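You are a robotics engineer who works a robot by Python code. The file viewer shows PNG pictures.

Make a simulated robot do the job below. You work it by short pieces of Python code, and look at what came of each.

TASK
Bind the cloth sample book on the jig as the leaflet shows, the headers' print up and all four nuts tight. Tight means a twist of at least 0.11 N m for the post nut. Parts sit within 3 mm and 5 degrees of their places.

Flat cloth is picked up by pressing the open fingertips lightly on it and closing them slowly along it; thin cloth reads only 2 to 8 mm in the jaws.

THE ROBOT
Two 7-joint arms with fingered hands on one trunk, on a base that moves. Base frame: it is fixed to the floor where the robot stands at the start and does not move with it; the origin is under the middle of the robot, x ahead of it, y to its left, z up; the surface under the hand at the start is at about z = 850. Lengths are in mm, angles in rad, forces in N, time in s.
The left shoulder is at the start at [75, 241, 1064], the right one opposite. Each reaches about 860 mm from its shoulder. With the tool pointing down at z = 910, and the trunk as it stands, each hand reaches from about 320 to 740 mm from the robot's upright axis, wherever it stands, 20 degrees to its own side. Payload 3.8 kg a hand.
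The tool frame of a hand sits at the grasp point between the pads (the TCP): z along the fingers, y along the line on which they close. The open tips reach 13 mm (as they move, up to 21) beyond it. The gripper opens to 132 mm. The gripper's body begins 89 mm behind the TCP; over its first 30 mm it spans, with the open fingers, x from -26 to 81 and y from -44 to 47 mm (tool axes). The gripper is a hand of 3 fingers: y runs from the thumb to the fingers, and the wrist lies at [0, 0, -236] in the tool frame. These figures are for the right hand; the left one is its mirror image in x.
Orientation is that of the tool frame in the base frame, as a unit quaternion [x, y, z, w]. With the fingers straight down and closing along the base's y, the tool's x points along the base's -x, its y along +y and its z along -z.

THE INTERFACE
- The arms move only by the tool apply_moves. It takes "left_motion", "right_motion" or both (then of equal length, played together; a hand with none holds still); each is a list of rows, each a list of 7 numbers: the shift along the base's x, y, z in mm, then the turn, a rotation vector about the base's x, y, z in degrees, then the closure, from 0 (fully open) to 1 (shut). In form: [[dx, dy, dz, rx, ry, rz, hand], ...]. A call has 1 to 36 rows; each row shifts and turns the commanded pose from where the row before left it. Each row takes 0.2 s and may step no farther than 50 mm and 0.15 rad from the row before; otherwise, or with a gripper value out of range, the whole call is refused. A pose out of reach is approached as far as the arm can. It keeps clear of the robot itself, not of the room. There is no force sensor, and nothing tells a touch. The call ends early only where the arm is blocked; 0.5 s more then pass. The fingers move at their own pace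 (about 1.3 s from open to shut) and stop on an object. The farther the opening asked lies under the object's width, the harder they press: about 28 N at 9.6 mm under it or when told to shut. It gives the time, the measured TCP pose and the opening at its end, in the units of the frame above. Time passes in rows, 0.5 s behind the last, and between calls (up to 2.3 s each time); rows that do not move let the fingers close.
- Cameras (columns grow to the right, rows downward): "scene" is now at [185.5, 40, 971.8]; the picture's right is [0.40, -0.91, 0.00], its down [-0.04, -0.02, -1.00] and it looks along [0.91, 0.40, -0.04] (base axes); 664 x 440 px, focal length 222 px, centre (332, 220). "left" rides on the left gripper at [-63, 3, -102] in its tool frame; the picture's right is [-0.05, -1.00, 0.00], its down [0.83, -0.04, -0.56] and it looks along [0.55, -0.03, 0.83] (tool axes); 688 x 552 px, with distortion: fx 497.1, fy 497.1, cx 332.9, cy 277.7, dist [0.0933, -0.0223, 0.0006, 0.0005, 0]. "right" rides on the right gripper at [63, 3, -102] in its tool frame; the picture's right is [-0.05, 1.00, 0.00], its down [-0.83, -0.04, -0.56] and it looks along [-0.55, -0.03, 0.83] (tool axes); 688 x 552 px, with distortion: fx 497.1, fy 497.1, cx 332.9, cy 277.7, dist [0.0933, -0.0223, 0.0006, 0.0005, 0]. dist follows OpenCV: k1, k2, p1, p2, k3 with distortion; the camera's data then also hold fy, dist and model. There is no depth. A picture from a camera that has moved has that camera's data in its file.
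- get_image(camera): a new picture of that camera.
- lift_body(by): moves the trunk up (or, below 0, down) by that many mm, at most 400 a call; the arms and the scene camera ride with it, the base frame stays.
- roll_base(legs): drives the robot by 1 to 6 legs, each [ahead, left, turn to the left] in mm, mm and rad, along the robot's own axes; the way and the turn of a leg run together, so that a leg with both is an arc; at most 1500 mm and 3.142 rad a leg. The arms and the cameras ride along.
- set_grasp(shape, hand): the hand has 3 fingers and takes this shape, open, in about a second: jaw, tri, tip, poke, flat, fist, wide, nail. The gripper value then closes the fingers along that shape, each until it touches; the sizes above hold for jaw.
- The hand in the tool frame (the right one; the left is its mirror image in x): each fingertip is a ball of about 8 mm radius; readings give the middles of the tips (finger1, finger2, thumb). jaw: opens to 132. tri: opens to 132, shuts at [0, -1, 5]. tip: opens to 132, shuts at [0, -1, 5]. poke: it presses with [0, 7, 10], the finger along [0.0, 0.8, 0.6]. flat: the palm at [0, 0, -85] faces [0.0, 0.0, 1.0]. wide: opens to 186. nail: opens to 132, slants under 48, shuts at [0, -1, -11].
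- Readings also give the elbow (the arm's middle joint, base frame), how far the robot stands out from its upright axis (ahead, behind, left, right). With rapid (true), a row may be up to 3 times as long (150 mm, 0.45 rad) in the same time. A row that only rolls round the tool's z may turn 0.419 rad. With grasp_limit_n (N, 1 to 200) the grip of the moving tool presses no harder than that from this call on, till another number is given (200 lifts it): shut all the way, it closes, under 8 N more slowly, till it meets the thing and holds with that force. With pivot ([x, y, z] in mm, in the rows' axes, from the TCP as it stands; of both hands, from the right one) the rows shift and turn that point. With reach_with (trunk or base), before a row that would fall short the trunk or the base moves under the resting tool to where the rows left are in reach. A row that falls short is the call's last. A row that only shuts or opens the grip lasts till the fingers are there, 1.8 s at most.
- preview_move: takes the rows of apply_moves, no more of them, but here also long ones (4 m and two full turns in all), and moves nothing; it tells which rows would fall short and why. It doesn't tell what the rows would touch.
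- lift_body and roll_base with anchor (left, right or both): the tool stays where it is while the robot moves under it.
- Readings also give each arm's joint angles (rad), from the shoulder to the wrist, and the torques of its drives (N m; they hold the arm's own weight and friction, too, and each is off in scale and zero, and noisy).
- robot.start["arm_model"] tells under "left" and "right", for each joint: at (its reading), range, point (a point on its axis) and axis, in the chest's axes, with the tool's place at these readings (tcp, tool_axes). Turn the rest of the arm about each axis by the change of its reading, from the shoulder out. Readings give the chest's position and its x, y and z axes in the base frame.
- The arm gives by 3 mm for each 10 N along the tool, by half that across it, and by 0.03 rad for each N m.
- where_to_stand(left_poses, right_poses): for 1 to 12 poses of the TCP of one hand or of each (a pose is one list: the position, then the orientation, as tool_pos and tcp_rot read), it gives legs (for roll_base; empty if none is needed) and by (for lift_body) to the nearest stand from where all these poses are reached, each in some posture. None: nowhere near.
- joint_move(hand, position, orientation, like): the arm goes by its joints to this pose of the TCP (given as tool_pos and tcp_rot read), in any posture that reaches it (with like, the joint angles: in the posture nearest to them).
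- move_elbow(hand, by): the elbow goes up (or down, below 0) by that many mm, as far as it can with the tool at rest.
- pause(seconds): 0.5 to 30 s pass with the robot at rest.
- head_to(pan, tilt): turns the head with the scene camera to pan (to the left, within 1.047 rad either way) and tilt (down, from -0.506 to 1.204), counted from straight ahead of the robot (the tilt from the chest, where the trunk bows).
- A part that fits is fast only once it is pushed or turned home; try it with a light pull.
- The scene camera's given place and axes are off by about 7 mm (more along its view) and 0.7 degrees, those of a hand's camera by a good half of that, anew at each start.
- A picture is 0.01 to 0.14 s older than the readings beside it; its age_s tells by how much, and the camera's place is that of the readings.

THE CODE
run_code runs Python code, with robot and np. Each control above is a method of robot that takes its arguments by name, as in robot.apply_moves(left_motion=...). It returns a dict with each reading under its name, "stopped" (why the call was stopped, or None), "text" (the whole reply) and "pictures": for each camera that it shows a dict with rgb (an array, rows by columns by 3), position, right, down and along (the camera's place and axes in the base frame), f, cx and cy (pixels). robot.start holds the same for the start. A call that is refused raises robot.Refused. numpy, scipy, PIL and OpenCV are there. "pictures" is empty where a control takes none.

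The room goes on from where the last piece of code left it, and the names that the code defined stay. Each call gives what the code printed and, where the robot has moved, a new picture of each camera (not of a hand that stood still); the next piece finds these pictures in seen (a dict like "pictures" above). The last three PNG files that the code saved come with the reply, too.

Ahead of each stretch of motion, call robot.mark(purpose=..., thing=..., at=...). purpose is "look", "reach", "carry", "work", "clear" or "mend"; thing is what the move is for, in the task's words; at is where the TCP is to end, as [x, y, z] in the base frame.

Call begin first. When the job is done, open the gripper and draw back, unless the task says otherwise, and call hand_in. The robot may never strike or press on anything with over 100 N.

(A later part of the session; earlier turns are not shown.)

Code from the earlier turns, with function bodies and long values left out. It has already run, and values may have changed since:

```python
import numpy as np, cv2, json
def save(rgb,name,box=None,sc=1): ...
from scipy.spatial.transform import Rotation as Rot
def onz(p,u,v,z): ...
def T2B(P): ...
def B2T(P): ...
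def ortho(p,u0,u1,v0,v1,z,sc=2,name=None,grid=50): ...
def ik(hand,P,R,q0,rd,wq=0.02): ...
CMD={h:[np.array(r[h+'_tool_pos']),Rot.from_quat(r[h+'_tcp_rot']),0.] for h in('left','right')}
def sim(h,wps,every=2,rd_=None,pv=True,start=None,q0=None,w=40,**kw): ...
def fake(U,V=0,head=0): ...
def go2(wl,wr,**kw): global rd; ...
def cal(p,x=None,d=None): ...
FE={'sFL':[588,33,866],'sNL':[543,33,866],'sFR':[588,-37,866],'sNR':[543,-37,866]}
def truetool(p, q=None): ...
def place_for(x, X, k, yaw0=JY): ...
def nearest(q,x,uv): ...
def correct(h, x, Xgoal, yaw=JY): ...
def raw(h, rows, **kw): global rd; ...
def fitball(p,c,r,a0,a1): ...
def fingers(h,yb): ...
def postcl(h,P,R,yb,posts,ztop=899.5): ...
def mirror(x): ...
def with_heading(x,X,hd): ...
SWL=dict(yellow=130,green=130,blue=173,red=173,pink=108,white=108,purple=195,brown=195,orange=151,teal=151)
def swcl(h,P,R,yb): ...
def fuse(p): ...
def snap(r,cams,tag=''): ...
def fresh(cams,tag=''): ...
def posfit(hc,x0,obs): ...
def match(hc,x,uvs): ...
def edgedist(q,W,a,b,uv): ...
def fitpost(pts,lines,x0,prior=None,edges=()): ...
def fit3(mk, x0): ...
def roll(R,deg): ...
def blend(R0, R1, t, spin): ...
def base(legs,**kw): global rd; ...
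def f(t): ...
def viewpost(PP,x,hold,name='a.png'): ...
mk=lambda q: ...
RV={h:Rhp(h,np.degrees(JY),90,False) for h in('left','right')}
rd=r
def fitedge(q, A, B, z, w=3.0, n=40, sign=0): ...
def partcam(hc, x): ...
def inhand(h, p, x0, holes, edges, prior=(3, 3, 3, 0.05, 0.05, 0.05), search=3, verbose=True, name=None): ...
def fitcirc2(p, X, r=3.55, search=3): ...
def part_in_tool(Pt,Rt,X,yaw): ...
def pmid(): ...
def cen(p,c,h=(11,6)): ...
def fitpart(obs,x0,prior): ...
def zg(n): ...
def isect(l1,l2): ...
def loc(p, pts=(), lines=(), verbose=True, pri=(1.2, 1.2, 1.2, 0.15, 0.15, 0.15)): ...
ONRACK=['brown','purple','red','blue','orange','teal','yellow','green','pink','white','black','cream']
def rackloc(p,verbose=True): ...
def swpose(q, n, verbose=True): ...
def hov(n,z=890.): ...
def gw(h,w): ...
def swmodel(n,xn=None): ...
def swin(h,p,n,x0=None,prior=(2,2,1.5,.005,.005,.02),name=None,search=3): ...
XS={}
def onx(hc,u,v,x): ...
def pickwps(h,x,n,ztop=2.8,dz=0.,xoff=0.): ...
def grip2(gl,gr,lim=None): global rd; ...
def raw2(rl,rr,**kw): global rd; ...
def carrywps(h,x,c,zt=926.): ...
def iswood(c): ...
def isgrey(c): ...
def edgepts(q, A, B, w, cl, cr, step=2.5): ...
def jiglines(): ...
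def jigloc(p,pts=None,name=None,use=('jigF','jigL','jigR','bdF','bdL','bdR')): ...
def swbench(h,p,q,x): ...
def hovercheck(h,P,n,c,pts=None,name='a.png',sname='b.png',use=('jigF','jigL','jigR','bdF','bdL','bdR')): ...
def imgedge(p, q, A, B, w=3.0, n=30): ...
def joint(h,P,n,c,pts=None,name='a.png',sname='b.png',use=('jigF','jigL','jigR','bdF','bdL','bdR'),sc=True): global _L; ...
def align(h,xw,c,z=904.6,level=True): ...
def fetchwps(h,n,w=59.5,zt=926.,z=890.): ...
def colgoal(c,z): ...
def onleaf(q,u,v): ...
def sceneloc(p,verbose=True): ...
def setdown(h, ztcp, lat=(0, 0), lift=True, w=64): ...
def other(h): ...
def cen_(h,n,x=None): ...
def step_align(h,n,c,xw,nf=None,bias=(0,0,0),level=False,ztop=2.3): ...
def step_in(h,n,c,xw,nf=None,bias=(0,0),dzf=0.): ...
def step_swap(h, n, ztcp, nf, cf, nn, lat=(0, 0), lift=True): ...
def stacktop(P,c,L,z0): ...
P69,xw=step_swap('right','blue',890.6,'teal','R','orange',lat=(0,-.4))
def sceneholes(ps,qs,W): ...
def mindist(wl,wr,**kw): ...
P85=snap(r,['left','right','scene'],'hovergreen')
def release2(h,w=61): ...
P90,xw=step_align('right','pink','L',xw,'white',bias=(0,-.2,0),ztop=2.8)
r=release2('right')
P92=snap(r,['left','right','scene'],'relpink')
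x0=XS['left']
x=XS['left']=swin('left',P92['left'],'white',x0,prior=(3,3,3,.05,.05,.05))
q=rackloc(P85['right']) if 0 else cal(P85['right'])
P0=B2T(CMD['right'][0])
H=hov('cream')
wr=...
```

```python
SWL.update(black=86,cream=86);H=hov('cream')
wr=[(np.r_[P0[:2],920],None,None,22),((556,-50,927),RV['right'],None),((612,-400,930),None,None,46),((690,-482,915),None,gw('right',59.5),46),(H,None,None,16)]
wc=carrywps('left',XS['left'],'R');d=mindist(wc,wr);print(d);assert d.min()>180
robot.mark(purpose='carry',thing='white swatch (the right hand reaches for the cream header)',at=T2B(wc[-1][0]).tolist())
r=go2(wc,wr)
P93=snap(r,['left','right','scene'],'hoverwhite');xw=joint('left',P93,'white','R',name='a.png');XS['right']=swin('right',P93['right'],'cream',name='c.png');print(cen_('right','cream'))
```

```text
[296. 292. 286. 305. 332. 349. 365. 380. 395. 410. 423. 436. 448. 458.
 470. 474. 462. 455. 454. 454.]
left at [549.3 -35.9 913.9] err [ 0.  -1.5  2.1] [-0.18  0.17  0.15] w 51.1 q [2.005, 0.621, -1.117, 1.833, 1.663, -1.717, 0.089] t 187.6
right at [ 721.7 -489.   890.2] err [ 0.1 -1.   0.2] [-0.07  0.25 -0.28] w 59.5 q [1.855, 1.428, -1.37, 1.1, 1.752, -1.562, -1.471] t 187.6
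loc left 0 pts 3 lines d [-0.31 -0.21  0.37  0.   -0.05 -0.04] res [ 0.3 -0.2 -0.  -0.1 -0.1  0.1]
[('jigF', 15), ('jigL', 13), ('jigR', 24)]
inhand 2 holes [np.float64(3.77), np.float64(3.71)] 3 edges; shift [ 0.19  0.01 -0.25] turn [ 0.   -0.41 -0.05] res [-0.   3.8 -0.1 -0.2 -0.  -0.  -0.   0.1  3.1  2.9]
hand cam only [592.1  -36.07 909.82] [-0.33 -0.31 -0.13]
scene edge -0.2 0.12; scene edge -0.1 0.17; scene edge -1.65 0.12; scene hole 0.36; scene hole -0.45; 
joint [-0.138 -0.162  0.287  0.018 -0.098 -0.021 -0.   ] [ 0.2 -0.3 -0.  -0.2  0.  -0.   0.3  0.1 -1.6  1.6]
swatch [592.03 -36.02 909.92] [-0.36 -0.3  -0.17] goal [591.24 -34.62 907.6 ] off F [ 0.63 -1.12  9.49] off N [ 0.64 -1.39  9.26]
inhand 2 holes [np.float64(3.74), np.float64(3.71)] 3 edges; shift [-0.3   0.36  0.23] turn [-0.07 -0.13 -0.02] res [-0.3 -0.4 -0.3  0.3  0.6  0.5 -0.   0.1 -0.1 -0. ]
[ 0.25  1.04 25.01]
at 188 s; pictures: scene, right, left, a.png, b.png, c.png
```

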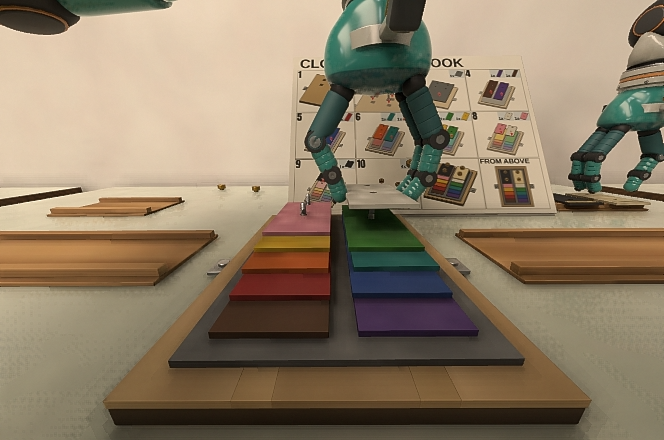

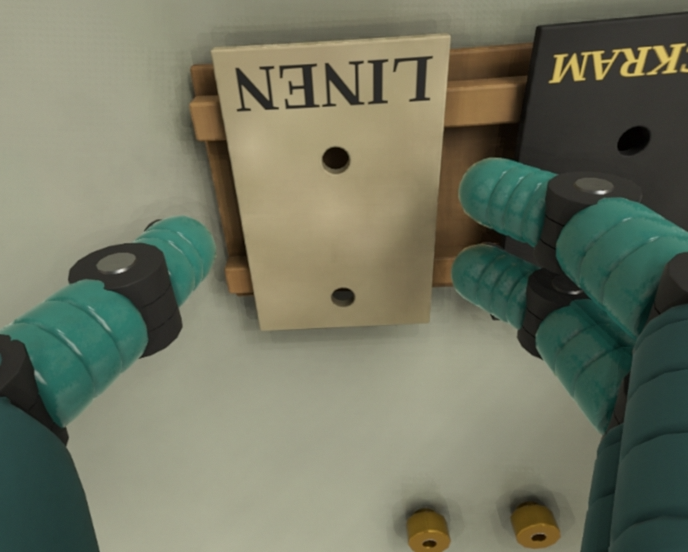

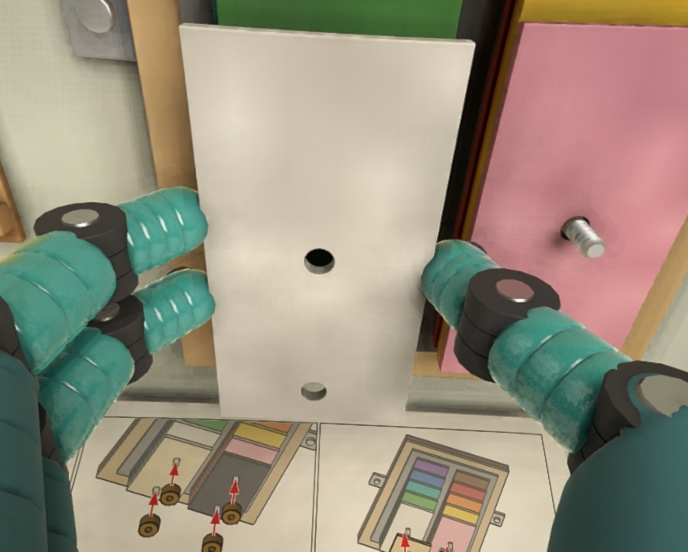

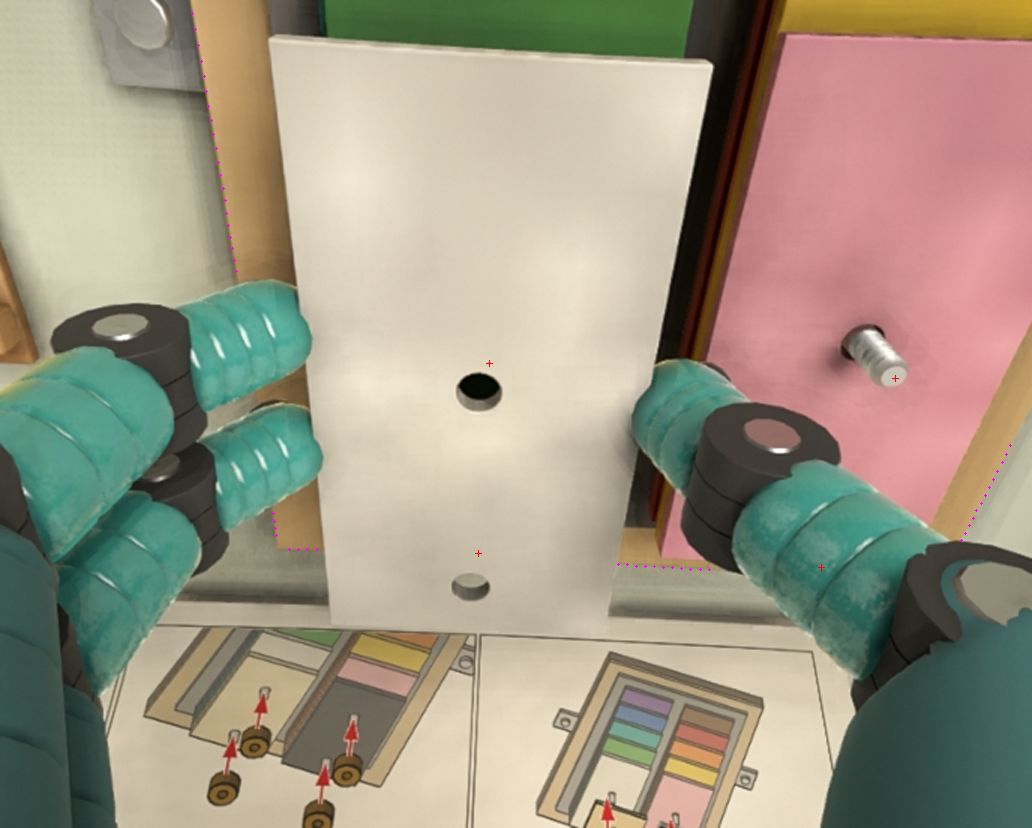

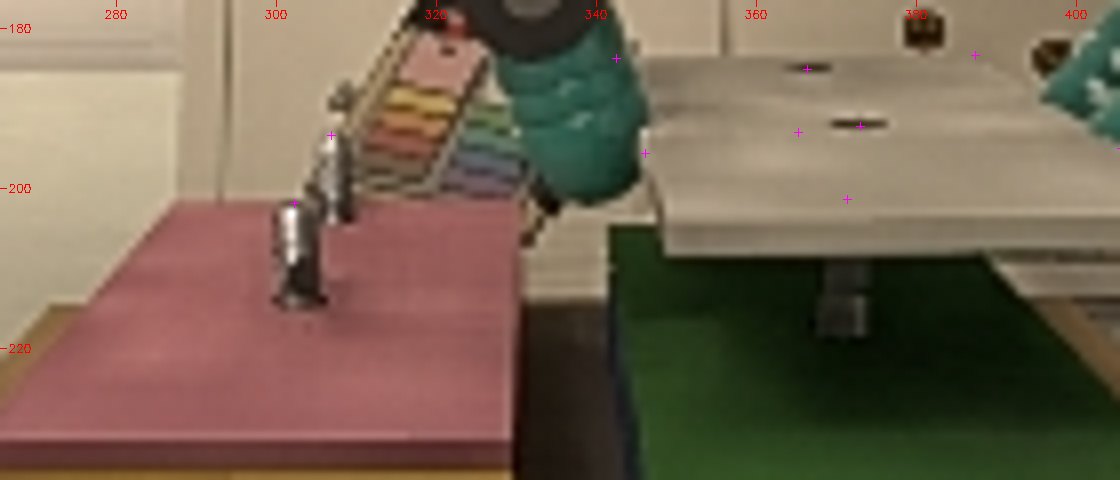

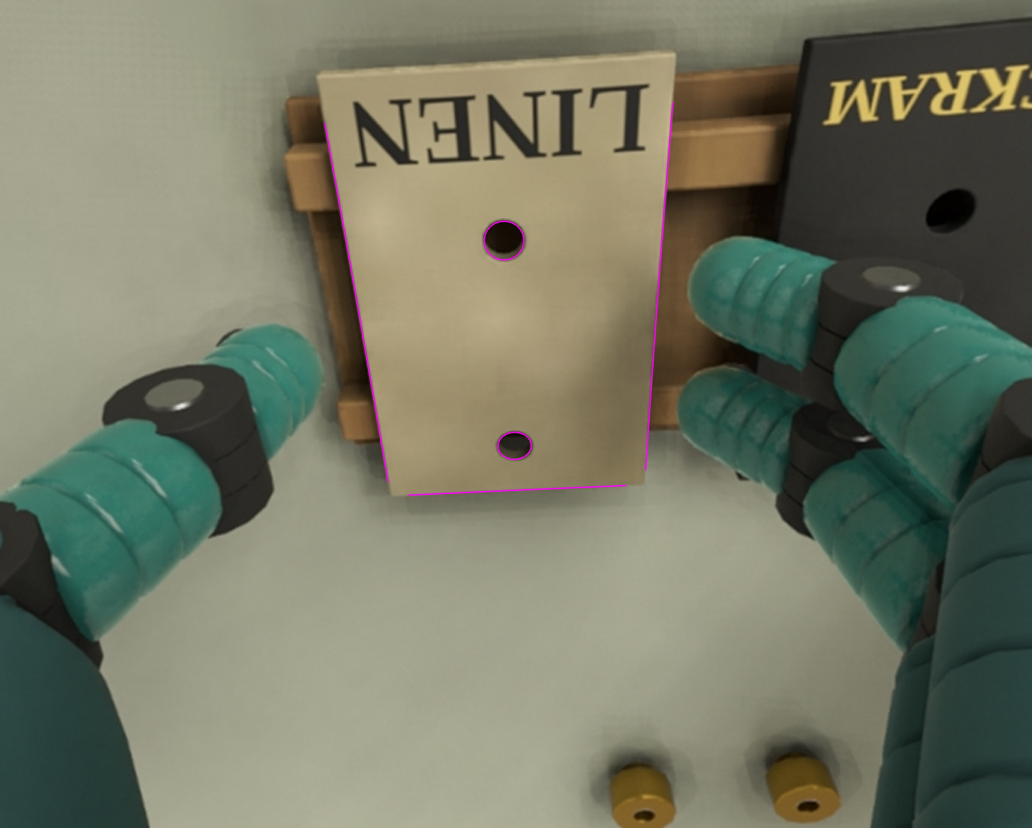

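```python
p=P93['right'];q=rackloc(p)
P,R=truetool(p,q);print(B2T(P).round(1))
ortho(q,660,790,-530,-380,861.5,6,'a.png',10)
ortho(q,860,930,-480,-380,863.9,8,'b.png',10)
XS['left']=swin('left',P92['left'],'white',XS['left'],prior=(3,3,3,.05,.05,.05))
swmodel0=swmodel
def swmodel(n,xn=None):
    H,E=swmodel0(n,xn)
    if n=='white': E=E[:2]+[((-96,-24),(-96,24))][:0]
    return H,E
xw=joint('left',P93,'white','R',name=None,sname=None)
```

```text
['blackN', 'creamF', 'creamN']
loc right 3 pts 0 lines d [-0.6   0.21 -0.27  0.07  0.06 -0.05] res [ 0.3 -0.1  0.1 -1.  -0.6  0.9]
[ 722.2 -489.   890.3]
inhand 2 holes [np.float64(3.74), np.float64(3.73)] 3 edges; shift [-0.19 -0.01  0.2 ] turn [0.05 0.33 0.05] res [-0.   0.5 -0.  -0.1  0.1 -0.  -0.   0.1  0.5  0.4]
loc left 0 pts 3 lines d [-0.31 -0.21  0.37  0.   -0.05 -0.04] res [ 0.3 -0.2 -0.  -0.1 -0.1  0.1]
[('jigF', 15), ('jigL', 13), ('jigR', 24)]
inhand 2 holes [np.float64(3.8), np.float64(3.72)] 2 edges; shift [0.17 0.02 0.14] turn [-0.    0.16 -0.07] res [ 0.   0.1 -0.  -0.1  0.  -0.  -0.   0. ]
hand cam only [592.08 -36.09 909.48] [-0.28  0.18 -0.15]
scene edge -0.55 0.1; scene edge -0.25 0.12; scene edge -1.7 0.1; scene hole 0.44; scene hole -0.45; 
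joint [-0.077 -0.167  0.211  0.02  -0.116 -0.022 -0.001] [ 0.2 -0.3 -0.1 -0.3 -0.  -0.2  0.9  0.1 -1.8  1.6]
swatch [591.86 -36.02 909.74] [-0.33  0.2  -0.2 ] goal [591.24 -34.62 907.6 ] off F [ 0.46 -1.12  9.31] off N [ 0.46 -1.37  9.46]
at 188 s; pictures: a.png, b.png
```

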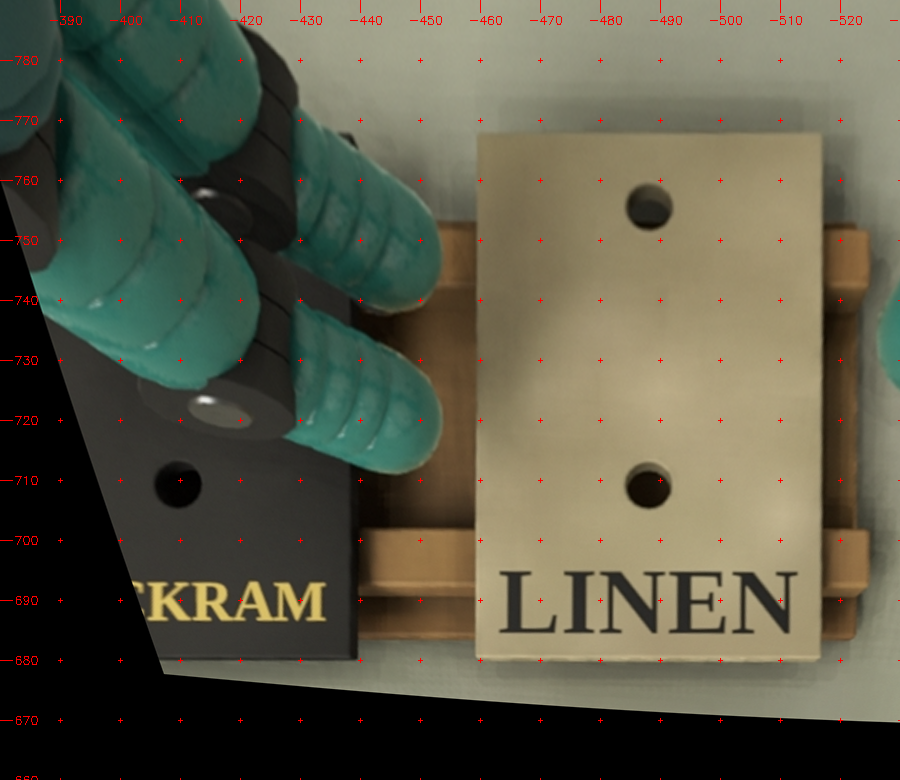

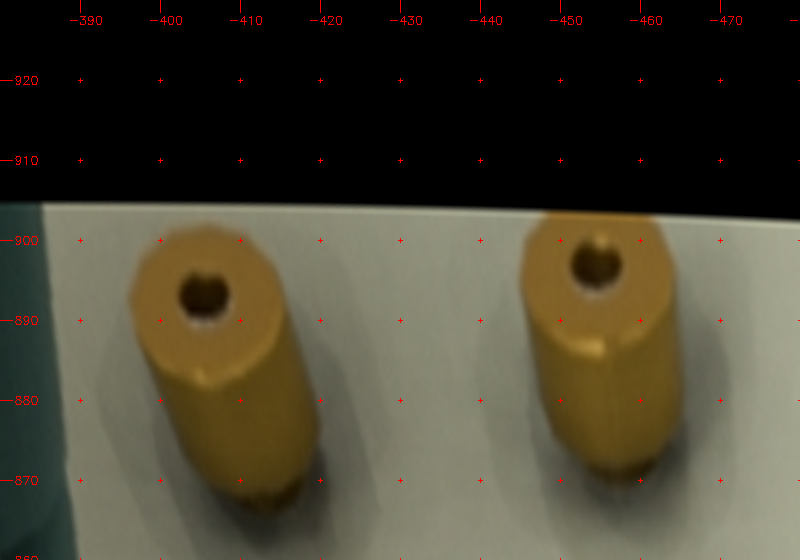

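```python
SWL.update(black=85,cream=85);print(cen_('right','cream'))
P94,xw=step_align('left','white','R',xw,'cream',bias=(.3,-.4,0),ztop=3.0)
```

```text
[-0.25  1.04 25.01]
shift [-0.62  1.4  -4.24] turn [0. 0. 0.]
right cream shift [  0.25   0.74 -22.01] yaw 0.23
left at [548.6 -34.6 908.1] err [-0.3 -1.3  0.5] [-0.18  0.17  0.15] w 51.1 q [1.993, 0.623, -1.124, 1.84, 1.653, -1.71, 0.091] t 189.0
right at [ 721.  -488.1  869.8] err [-0.9 -0.9  1.8] [-0.07  0.25 -0.28] w 59.5 q [1.813, 1.421, -1.368, 1.107, 1.751, -1.518, -1.466] t 189.0
loc left 0 pts 3 lines d [-0.38  0.09  0.54 -0.   -0.03 -0.07] res [ 0.2 -0.2  0.1 -0.3  0.1 -0.1]
[('jigF', 14), ('jigL', 9), ('jigR', 27)]
inhand 2 holes [np.float64(3.77), np.float64(3.74)] 2 edges; shift [-0.06 -0.31 -0.19] turn [-0.04 -0.11  0.05] res [-0.1 -0.2 -0.2  0.1  0.4  0.1  0.1  0.3]
hand cam only [591.73 -34.82 904.46] [-0.41  0.12 -0.2 ]
scene edge -0.43 0.15; scene edge -0.28 0.52; scene edge -1.15 0.1; scene hole -0.27; scene hole -0.23; 
joint [-0.04   0.194  0.421  0.024 -0.109 -0.1   -0.001] [-0.1 -0.  -0.  -0.5  0.3  0.   0.8  0.6  0.3]
swatch [591.63 -34.66 904.62] [-0.49  0.14 -0.22] goal [591.24 -34.62 907.6 ] off F [0.23 0.24 4.19] off N [0.23 0.01 4.3 ]
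inhand 2 holes [np.float64(3.76), np.float64(3.71)] 3 edges; shift [0.56 1.18 0.21] turn [ 0.01 -0.21  0.03] res [-0.2 -0.5 -0.3  0.3  0.4  0.7 -0.   0.1  0.1 -0.4]
cream centre in tool [0.35 0.97 4.2 ]
at 189 s; pictures: scene, right, left, b.png
```

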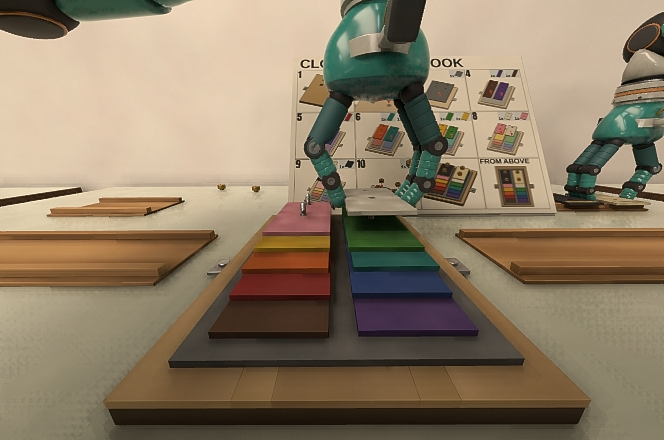

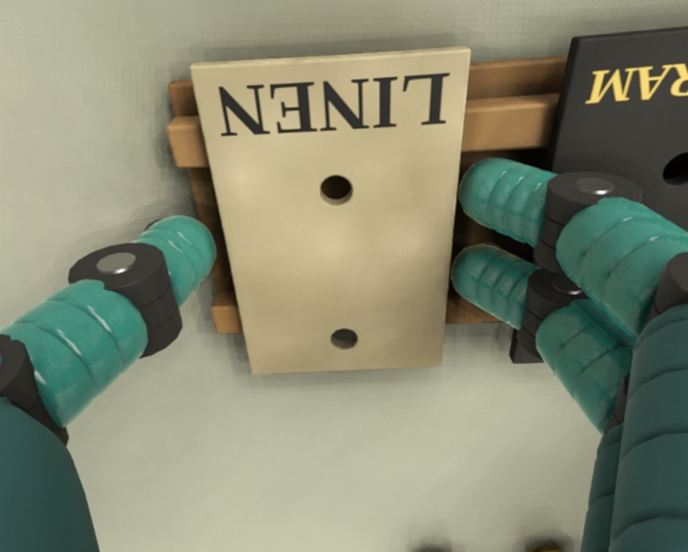

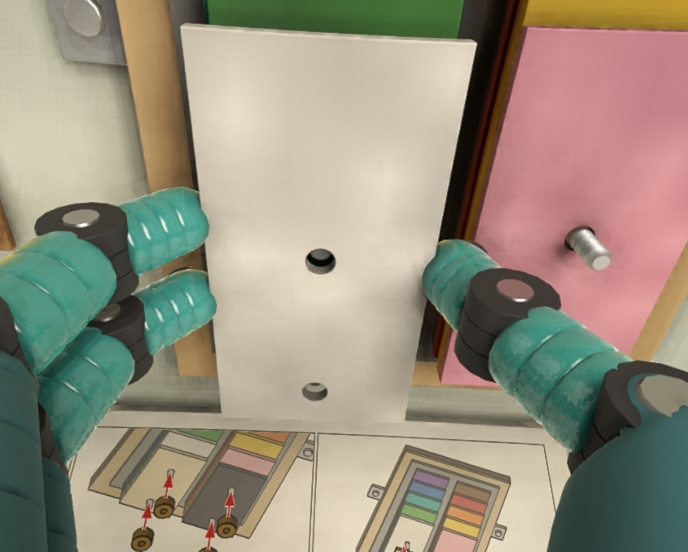

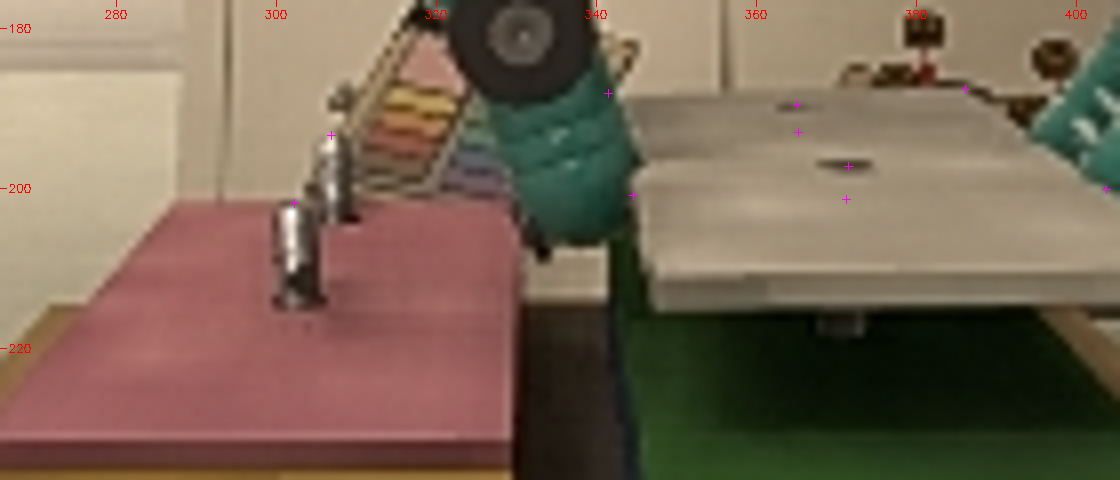

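```python
P95=step_in('left','white','R',xw,'cream',bias=(.3,0),dzf=-1.1,zt=897.8)
```

```text
corr [-0.09  0.04]
left at [549.1 -34.2 901.4] err [ 0.3 -0.9  0.6] [-0.21  0.06  0.15] w 51.1 q [1.983, 0.621, -1.131, 1.848, 1.639, -1.703, 0.094] t 190.1
right at [ 720.9 -488.3  868.6] err [-1.  -1.1  1.7] [ 0.05  0.22 -0.28] w 51.7 q [1.81, 1.419, -1.367, 1.105, 1.752, -1.517, -1.468] t 190.1
inhand 2 holes [np.float64(3.76), np.float64(3.71)] 3 edges; shift [-0.14 -0.78 -0.95] turn [-0.4  -0.3   0.32] res [-0.2 -0.3 -0.1  0.1  0.3  0.1  0.   0.2 -0.1 -0.3]
cream centre in tool [0.21 0.02 3.41] [[12.0, 34.0, 5.8], [-12.4, 35.0, 4.7], [0.6, -34.5, 4.5]]
at 190 s; pictures: scene, right, left, a.png
```

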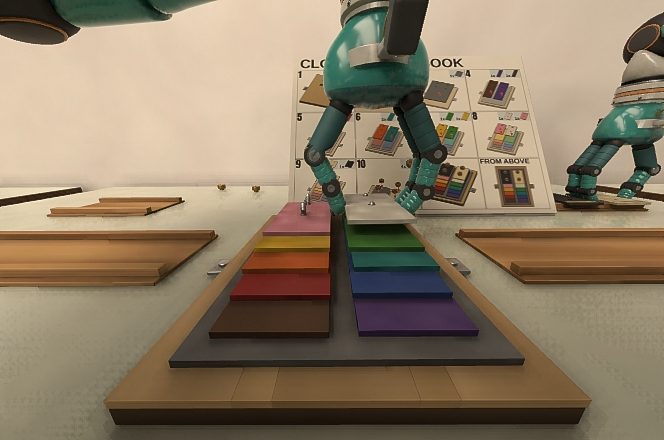

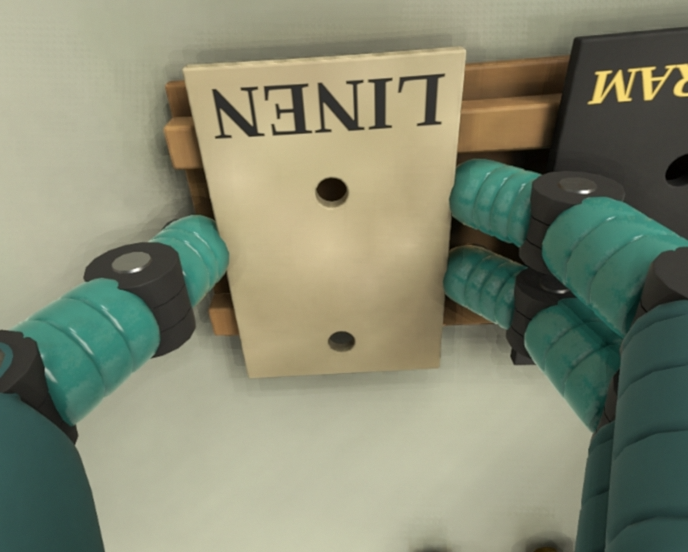

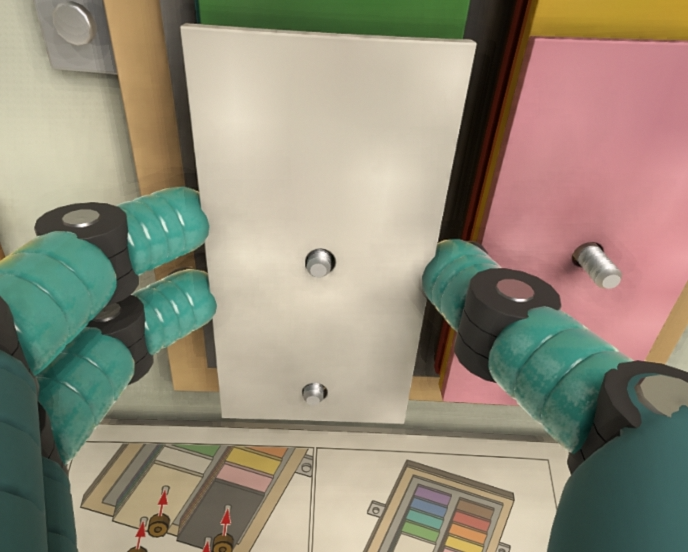

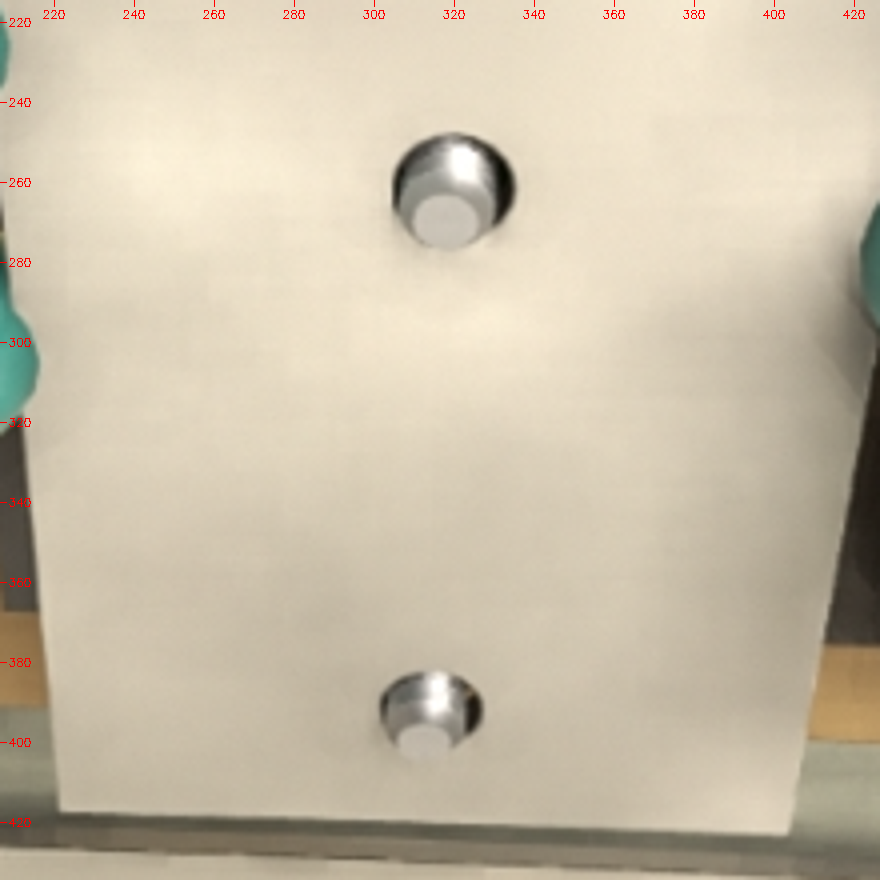

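```python
r=release2('left',60)
P96=snap(r,['left','right','scene'],'relwhite');ONRACK.remove('cream')
x0=XS['right'];x=XS['right']=swin('right',P96['right'],'cream',x0,prior=(3,3,3,.05,.05,.05));print(x[:3].round(2))
print('white',stacktop(P96,'R',108,888))
print(rd['text'])
save(P95['left']['rgb'],'a.png',(90,430,330,552),5)
```

```text
left at [549.1 -34.4 901.5] err [ 0.3 -1.1  0.7] [-0.29  0.19  0.15] w 58.2 q [1.983, 0.621, -1.131, 1.848, 1.641, -1.703, 0.094] t 191.1
right at [ 722.4 -489.   880.7] err [ 0.5 -1.8  1.8] [-0.07  0.25 -0.28] w 51.2 q [1.827, 1.424, -1.358, 1.103, 1.747, -1.543, -1.468] t 191.1
inhand 2 holes [np.float64(3.77), np.float64(3.72)] 3 edges; shift [0.01 0.36 0.25] turn [-0.32  0.57  0.03] res [ 0.3  0.1 -0.3  0.2  0.7 -0.1 -1.2  0.7  0.5  0.4]
[-30.27   0.66   3.3 ]
white [887.41, 887.52]
clock: 191.1
left_tool_pos: [517.7, 186.3, 901.5]
left_tcp_rot: [0.98, 0.201, -0.004, 0.011]
left_grip_width: 58.2
left_shape: wide
left_fingertips: [[-12.4, 38.2, 5.8], [11.9, 37.9, 5.0], [-0.3, -37.8, 4.4]]
left_joint angles: [1.983, 0.621, -1.131, 1.848, 1.641, -1.703, 0.094]
left_joint torques: [15.27, 3.22, 4.93, -0.18, -0.03, -0.21, 0.0]
left_elbow: [398.8, 461.6, 1088.9]
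right_tool_pos: [857.1, -162.2, 880.7]
right_tcp_rot: [-0.198, 0.98, -0.001, -0.002]
right_grip_width: 51.2
right_shape: jaw
right_fingertips: [[12.0, 34.0, 5.8], [-11.8, 33.7, 5.7], [0.6, -34.5, 4.5]]
right_joint angles: [1.827, 1.424, -1.358, 1.103, 1.747, -1.543, -1.468]
right_joint torques: [13.63, 5.5, 4.82, -1.46, -0.02, -0.11, -0.24]
right_elbow: [581.4, -279.0, 1120.1]
left joints allow a turn about the tool's z of: [2.967, -2.967]
right joints allow a turn about the tool's z of: [4.363, -1.396]
trunk travel left (down, up): [-375.0, 107.0]
robot x, y, heading: [127.7, 56.7, 0.406]
stands out: [626.0, 280.0, 325.0, 559.0]
chest position: [165.0, 71.4, 1074.0]
chest axes: [[0.821, 0.3494, -0.4515], [-0.3915, 0.9202, 0.0001], [0.4155, 0.1767, 0.8923]]
head pan, tilt: [0.0, 0.3]
at 191 s; pictures: scene, right, left, a.png
```

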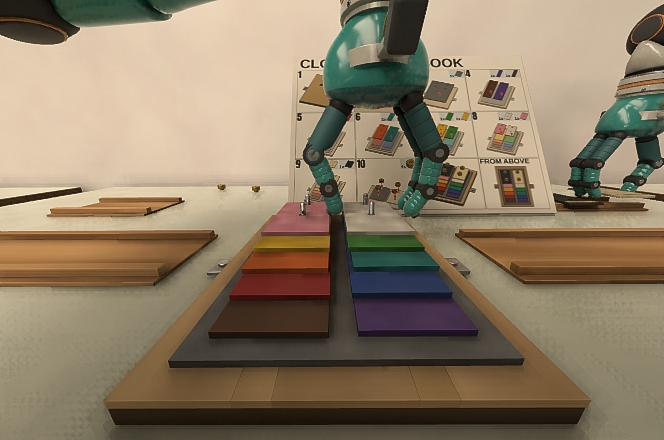

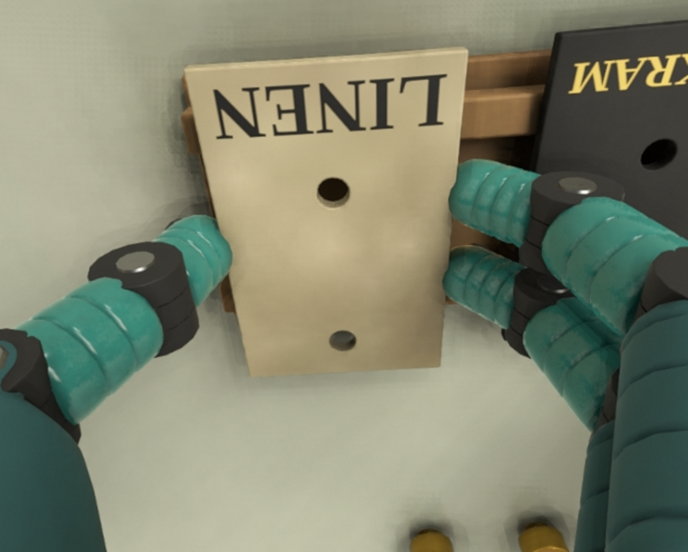

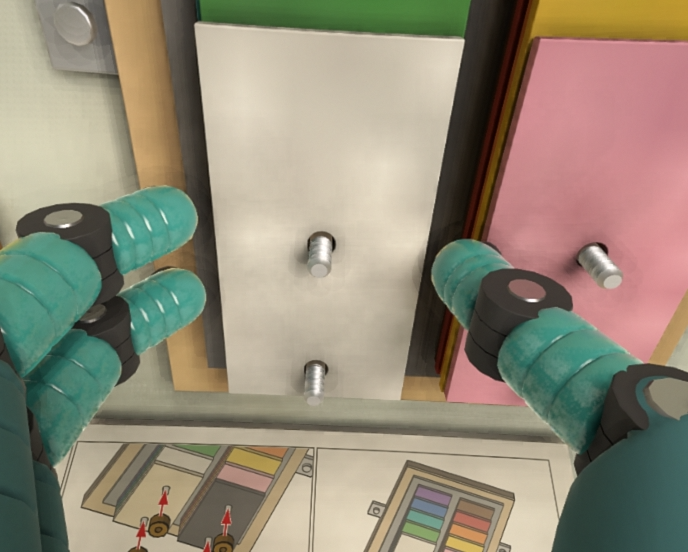

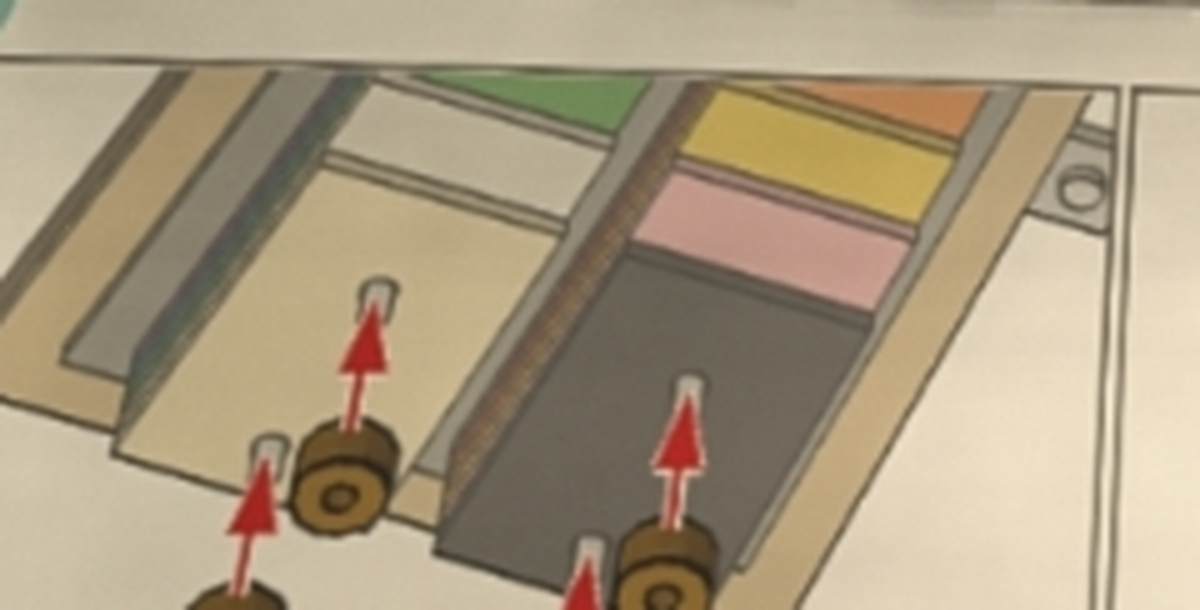

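```python
for n,h in(('nutL1','left'),('nutL2','left'),('nutR1','right'),('nutR2','right')):
    for U,V,hd in((140,0,0),(200,0,0),(220,0,0),(220,60*(1 if h=='left' else -1),0),(220,-150,0)):
        if V==-150 and h=='left': continue
        o=[]
        for tilt in(0,5,10,15):
            R=Rot.from_rotvec(T2B([0,-np.radians(tilt),0]))*RV[h];X=np.r_[FE[n][:2],863]
            q,e,ea,pts=ik(h,T2B(X),R,np.array([1.8,1.2,-1.3,.8,1.7,-1.5,-1.]),fake(U,V,hd),wq=.003);o.append('%d: e%.0f/%.1f q4 %.2f q6 %.2f q7 %.2f'%(tilt,e,ea,q[3],q[5],q[6]))
        print(n,U,V,' | '.join(o))
for n,h in(('nutL1','left'),('nutL2','left'),('nutR1','right'),('nutR2','right')):
    w=robot.where_to_stand(**{h+'_poses':[list(map(float,np.r_[T2B(np.r_[FE[n][:2],863]),RV[h].as_quat()]))]});print(n,w['text'])
```

```text
nutL1 140 0 0: e16/5.4 q4 0.19 q6 -1.48 q7 -1.43 | 5: e8/2.5 q4 0.19 q6 -1.44 q7 -1.43 | 10: e0/0.0 q4 0.37 q6 -1.41 q7 -1.33 | 15: e0/0.0 q4 0.73 q6 -1.32 q7 -1.12
nutL1 200 0 0: e0/0.0 q4 0.71 q6 -1.58 q7 -1.15 | 5: e0/0.0 q4 0.93 q6 -1.49 q7 -1.03 | 10: e0/0.0 q4 1.09 q6 -1.42 q7 -0.94 | 15: e0/0.0 q4 1.23 q6 -1.35 q7 -0.85
nutL1 220 0 0: e0/0.0 q4 0.92 q6 -1.57 q7 -1.04 | 5: e0/0.0 q4 1.09 q6 -1.49 q7 -0.95 | 10: e0/0.0 q4 1.23 q6 -1.42 q7 -0.86 | 15: e0/0.0 q4 1.35 q6 -1.36 q7 -0.78
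nutL1 220 60 0: e0/0.0 q4 0.86 q6 -1.57 q7 -0.97 | 5: e0/0.0 q4 1.04 q6 -1.50 q7 -0.87 | 10: e0/0.0 q4 1.18 q6 -1.43 q7 -0.78 | 15: e0/0.0 q4 1.31 q6 -1.38 q7 -0.69
nutL2 140 0 0: e31/10.2 q4 0.19 q6 -1.39 q7 -1.58 | 5: e22/7.3 q4 0.19 q6 -1.35 q7 -1.58 | 10: e14/4.5 q4 0.19 q6 -1.31 q7 -1.58 | 15: e5/1.6 q4 0.19 q6 -1.27 q7 -1.59
nutL2 200 0 0: e5/1.8 q4 0.19 q6 -1.54 q7 -1.59 | 5: e0/0.0 q4 0.50 q6 -1.50 q7 -1.42 | 10: e0/0.0 q4 0.79 q6 -1.40 q7 -1.27 | 15: e0/0.0 q4 0.98 q6 -1.31 q7 -1.17
nutL2 220 0 0: e0/0.0 q4 0.49 q6 -1.58 q7 -1.43 | 5: e0/0.0 q4 0.79 q6 -1.49 q7 -1.28 | 10: e0/0.0 q4 0.98 q6 -1.40 q7 -1.18 | 15: e0/0.0 q4 1.13 q6 -1.31 q7 -1.09
nutL2 220 60 0: e0/0.0 q4 0.56 q6 -1.58 q7 -1.30 | 5: e0/0.0 q4 0.83 q6 -1.49 q7 -1.16 | 10: e0/0.0 q4 1.01 q6 -1.41 q7 -1.06 | 15: e0/0.0 q4 1.16 q6 -1.33 q7 -0.97
nutR1 140 0 0: e36/11.8 q4 0.19 q6 -1.37 q7 -1.78 | 5: e27/9.1 q4 0.19 q6 -1.32 q7 -1.79 | 10: e19/6.3 q4 0.19 q6 -1.28 q7 -1.80 | 15: e11/3.7 q4 0.19 q6 -1.24 q7 -1.82
nutR1 200 0 0: e11/3.8 q4 0.19 q6 -1.51 q7 -1.81 | 5: e3/1.1 q4 0.19 q6 -1.47 q7 -1.82 | 10: e0/0.0 q4 0.57 q6 -1.41 q7 -1.63 | 15: e0/0.0 q4 0.81 q6 -1.30 q7 -1.52
nutR1 220 0 0: e4/1.2 q4 0.19 q6 -1.56 q7 -1.82 | 5: e0/0.0 q4 0.56 q6 -1.49 q7 -1.64 | 10: e0/0.0 q4 0.81 q6 -1.39 q7 -1.52 | 15: e0/0.0 q4 0.99 q6 -1.29 q7 -1.44
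nutR1 220 -60 0: e0/0.0 q4 0.54 q6 -1.58 q7 -1.55 | 5: e0/0.0 q4 0.81 q6 -1.48 q7 -1.42 | 10: e0/0.0 q4 0.99 q6 -1.39 q7 -1.33 | 15: e0/0.0 q4 1.14 q6 -1.29 q7 -1.25
nutR1 220 -150 0: e0/0.0 q4 0.78 q6 -1.57 q7 -1.28 | 5: e0/0.0 q4 0.97 q6 -1.49 q7 -1.18 | 10: e0/0.0 q4 1.13 q6 -1.40 q7 -1.09 | 15: e0/0.0 q4 1.26 q6 -1.32 q7 -1.02
nutR2 140 0 0: e28/9.4 q4 0.19 q6 -1.41 q7 -1.72 | 5: e20/6.6 q4 0.19 q6 -1.37 q7 -1.72 | 10: e12/3.8 q4 0.19 q6 -1.33 q7 -1.73 | 15: e3/1.1 q4 0.19 q6 -1.29 q7 -1.75
nutR2 200 0 0: e4/1.2 q4 0.19 q6 -1.56 q7 -1.74 | 5: e0/0.0 q4 0.57 q6 -1.49 q7 -1.55 | 10: e0/0.0 q4 0.82 q6 -1.40 q7 -1.43 | 15: e0/0.0 q4 1.00 q6 -1.30 q7 -1.34
nutR2 220 0 0: e0/0.0 q4 0.56 q6 -1.58 q7 -1.56 | 5: e0/0.0 q4 0.82 q6 -1.48 q7 -1.43 | 10: e0/0.0 q4 1.00 q6 -1.39 q7 -1.34 | 15: e0/0.0 q4 1.14 q6 -1.29 q7 -1.27
nutR2 220 -60 0: e0/0.0 q4 0.75 q6 -1.57 q7 -1.36 | 5: e0/0.0 q4 0.95 q6 -1.48 q7 -1.26 | 10: e0/0.0 q4 1.11 q6 -1.39 q7 -1.18 | 15: e0/0.0 q4 1.24 q6 -1.30 q7 -1.10
nutR2 220 -150 0: e0/0.0 q4 0.85 q6 -1.57 q7 -1.15 | 5: e0/0.0 q4 1.03 q6 -1.49 q7 -1.06 | 10: e0/0.0 q4 1.18 q6 -1.41 q7 -0.98 | 15: e0/0.0 q4 1.31 q6 -1.34 q7 -0.90
nutL1 legs: [[150.0, -75.0, 0.0], [0.0, 0.0, -0.262]]
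by: 100.0
nutL2 legs: [[75.0, 150.0, 0.0], [0.0, 0.0, -1.047]]
by: 100.0
nutR1 legs: [[75.0, -225.0, 0.0], [0.0, 0.0, 1.047]]
by: 100.0
nutR2 legs: [[150.0, -150.0, 0.0], [0.0, 0.0, 0.262]]
by: 100.0
at 191 s; pictures: scene
```

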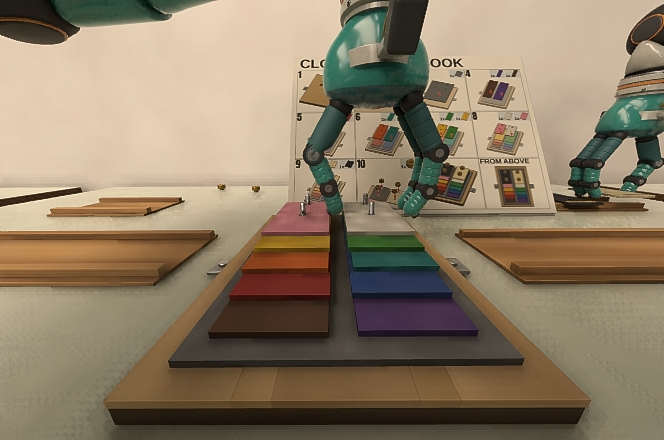

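```python
x=XS['right'];P,R=place_for(x,colgoal('R',908.6),0)
wc=[((712,-487,902),None,None,25),((620,-425,926),None,None,46),((P[0]+3,-120,927),R,None,46),((P[0],P[1]-3,921),None,None,35),(P,None,None,10)]
P0=B2T(CMD['left'][0]);wl=[(np.r_[P0[:2],921],None,None,20),((556,50,928),RV['left'],None),((620,200,930),None,gw('left',40)),((740,240,925),None,gw('left',34))]
sim('left',wl,3,w=60,pv=False);sim('right',wc,3,w=60,pv=False);d=mindist(wl,wc);print(d);assert d.min()>180
robot.mark(purpose='carry',thing='cream LINEN header',at=T2B(P).tolist())
r=go2(wl,wc)
P97=snap(r,['left','right','scene'],'hovercream');xw=joint('right',P97,'cream','R',name=None)
```

```text
0 [549. -33. 901.] [ 1.98  0.62 -1.13  1.85  1.64 -1.71  0.09] 0.0 0.0 elb [ 550.  266. 1091.] wr [ 551.  -30. 1137.] [(72, 'fing-table'), (73, 'fing-table')]
3 [552.  13. 927.] [ 1.98  0.76 -1.08  1.94  1.7  -1.75  0.06] 0.0 0.0 elb [ 542.  308. 1104.] wr [ 553.   15. 1163.] [(98, 'fing-table'), (99, 'fing-table')]
6 [580. 136. 929.] [ 1.86  1.11 -1.    2.04  1.74 -1.76 -0.2 ] 0.0 0.0 elb [ 494.  416. 1105.] wr [ 580.  136. 1166.] [(86, 'tip-leaf'), (101, 'fing-table')]
9 [642. 214. 930.] [ 1.8   1.24 -0.99  1.83  1.7  -1.76 -0.54] 0.0 0.0 elb [ 468.  450. 1106.] wr [ 642.  215. 1166.] [(96, 'fing-leaf'), (100, 'tip-leaf')]
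12 [740. 240. 925.] [ 1.86  1.08 -1.05  1.36  1.59 -1.77 -0.86] 0.0 0.0 elb [ 500.  408. 1102.] wr [ 740.  240. 1161.] [(97, 'fing-table'), (97, 'fing-table')]
0 [ 722. -487.  879.] [ 1.83  1.42 -1.36  1.11  1.75 -1.54 -1.47] 0.0 0.0 elb [ 423. -488. 1120.] wr [ 722. -487. 1115.] [(51, 'fing-table'), (51, 'fing-table')]
3 [ 666. -465.  919.] [ 1.86  1.62 -1.33  1.46  1.78 -1.58 -1.3 ] 0.0 0.0 elb [ 371. -516. 1146.] wr [ 665. -465. 1155.] [(57, 'fing-leaf'), (61, 'tip-leaf')]
6 [ 600. -369.  926.] [ 1.9   1.71 -1.3   1.91  1.82 -1.56 -0.92] 0.0 0.0 elb [ 345. -526. 1158.] wr [ 600. -370. 1163.] [(64, 'tip-leaf'), (84, 'tip-leaf')]
9 [ 575. -238.  927.] [ 1.99  1.48 -1.28  2.1   1.83 -1.56 -0.48] 0.0 0.0 elb [ 411. -489. 1156.] wr [ 575. -240. 1163.] [(85, 'tip-leaf'), (95, 'tip-leaf')]
12 [ 564. -114.  927.] [ 2.09  1.13 -1.29  2.07  1.82 -1.55 -0.14] 0.0 0.0 elb [ 489. -407. 1157.] wr [ 564. -117. 1163.] [(94, 'tip-leaf'), (98, 'fing-table')]
15 [561. -36. 917.] [ 2.14  0.89 -1.32  1.96  1.79 -1.53 -0.01] 0.0 0.0 elb [ 524. -336. 1153.] wr [ 561.  -39. 1153.] [(88, 'fing-table'), (90, 'fing-table')]
16 [561. -35. 912.] [ 2.13  0.88 -1.33  1.96  1.78 -1.53 -0.01] 0.0 0.0 elb [ 525. -335. 1151.] wr [ 561.  -38. 1148.] [(83, 'fing-table'), (85, 'fing-table')]
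[454. 454. 452. 448. 452. 455. 447. 435. 419. 400. 378. 352. 327. 299.
 277. 274. 275.]
left at [740.9 239.9 924.6] err [ 0.9 -0.1 -0.4] [-0.29  0.29  0.05] w 35.2 q [1.869, 1.077, -1.052, 1.349, 1.588, -1.777, -0.867] t 194.8
right at [561.2 -36.2 913.1] err [ 0.2 -1.3  1.2] [-0.07  0.09  0.27] w 51.2 q [2.135, 0.888, -1.328, 1.965, 1.787, -1.532, -0.016] t 194.8
loc right 0 pts 2 lines d [-0.71 -0.18 -0.13  0.   -0.05 -0.08] res [ 0.4 -0.5 -0.   0.1]
[('jigF', 11), ('jigR', 31)]
inhand 2 holes [np.float64(3.8), np.float64(3.74)] 3 edges; shift [-0.39 -0.01 -0.08] turn [ 0.02 -0.1  -0.01] res [ 0.3  2.6  0.1 -0.1  0.8 -0.6 -1.4  0.4  3.3  3.4]
hand cam only [592.03 -36.08 909.42] [-0.16  0.06  0.01]
scene edge 0.25 0.05; scene edge 0.3 0.15; scene edge 0.47 0.42; scene hole -0.36; scene hole -0.53; 
joint [-0.231 -0.069 -0.106  0.031 -0.157 -0.124  0.002] [ 0.1 -0.4  0.5  0.6 -0.3 -0.2  0.5  0.9]
swatch [592.27 -35.85 909.23] [-0.27  0.09 -0.02] goal [591.24 -34.62 907.6 ] off F [ 0.87 -0.95  8.8 ] off N [ 0.87 -1.34  8.87]
at 195 s; pictures: scene, right, left, b.png
```

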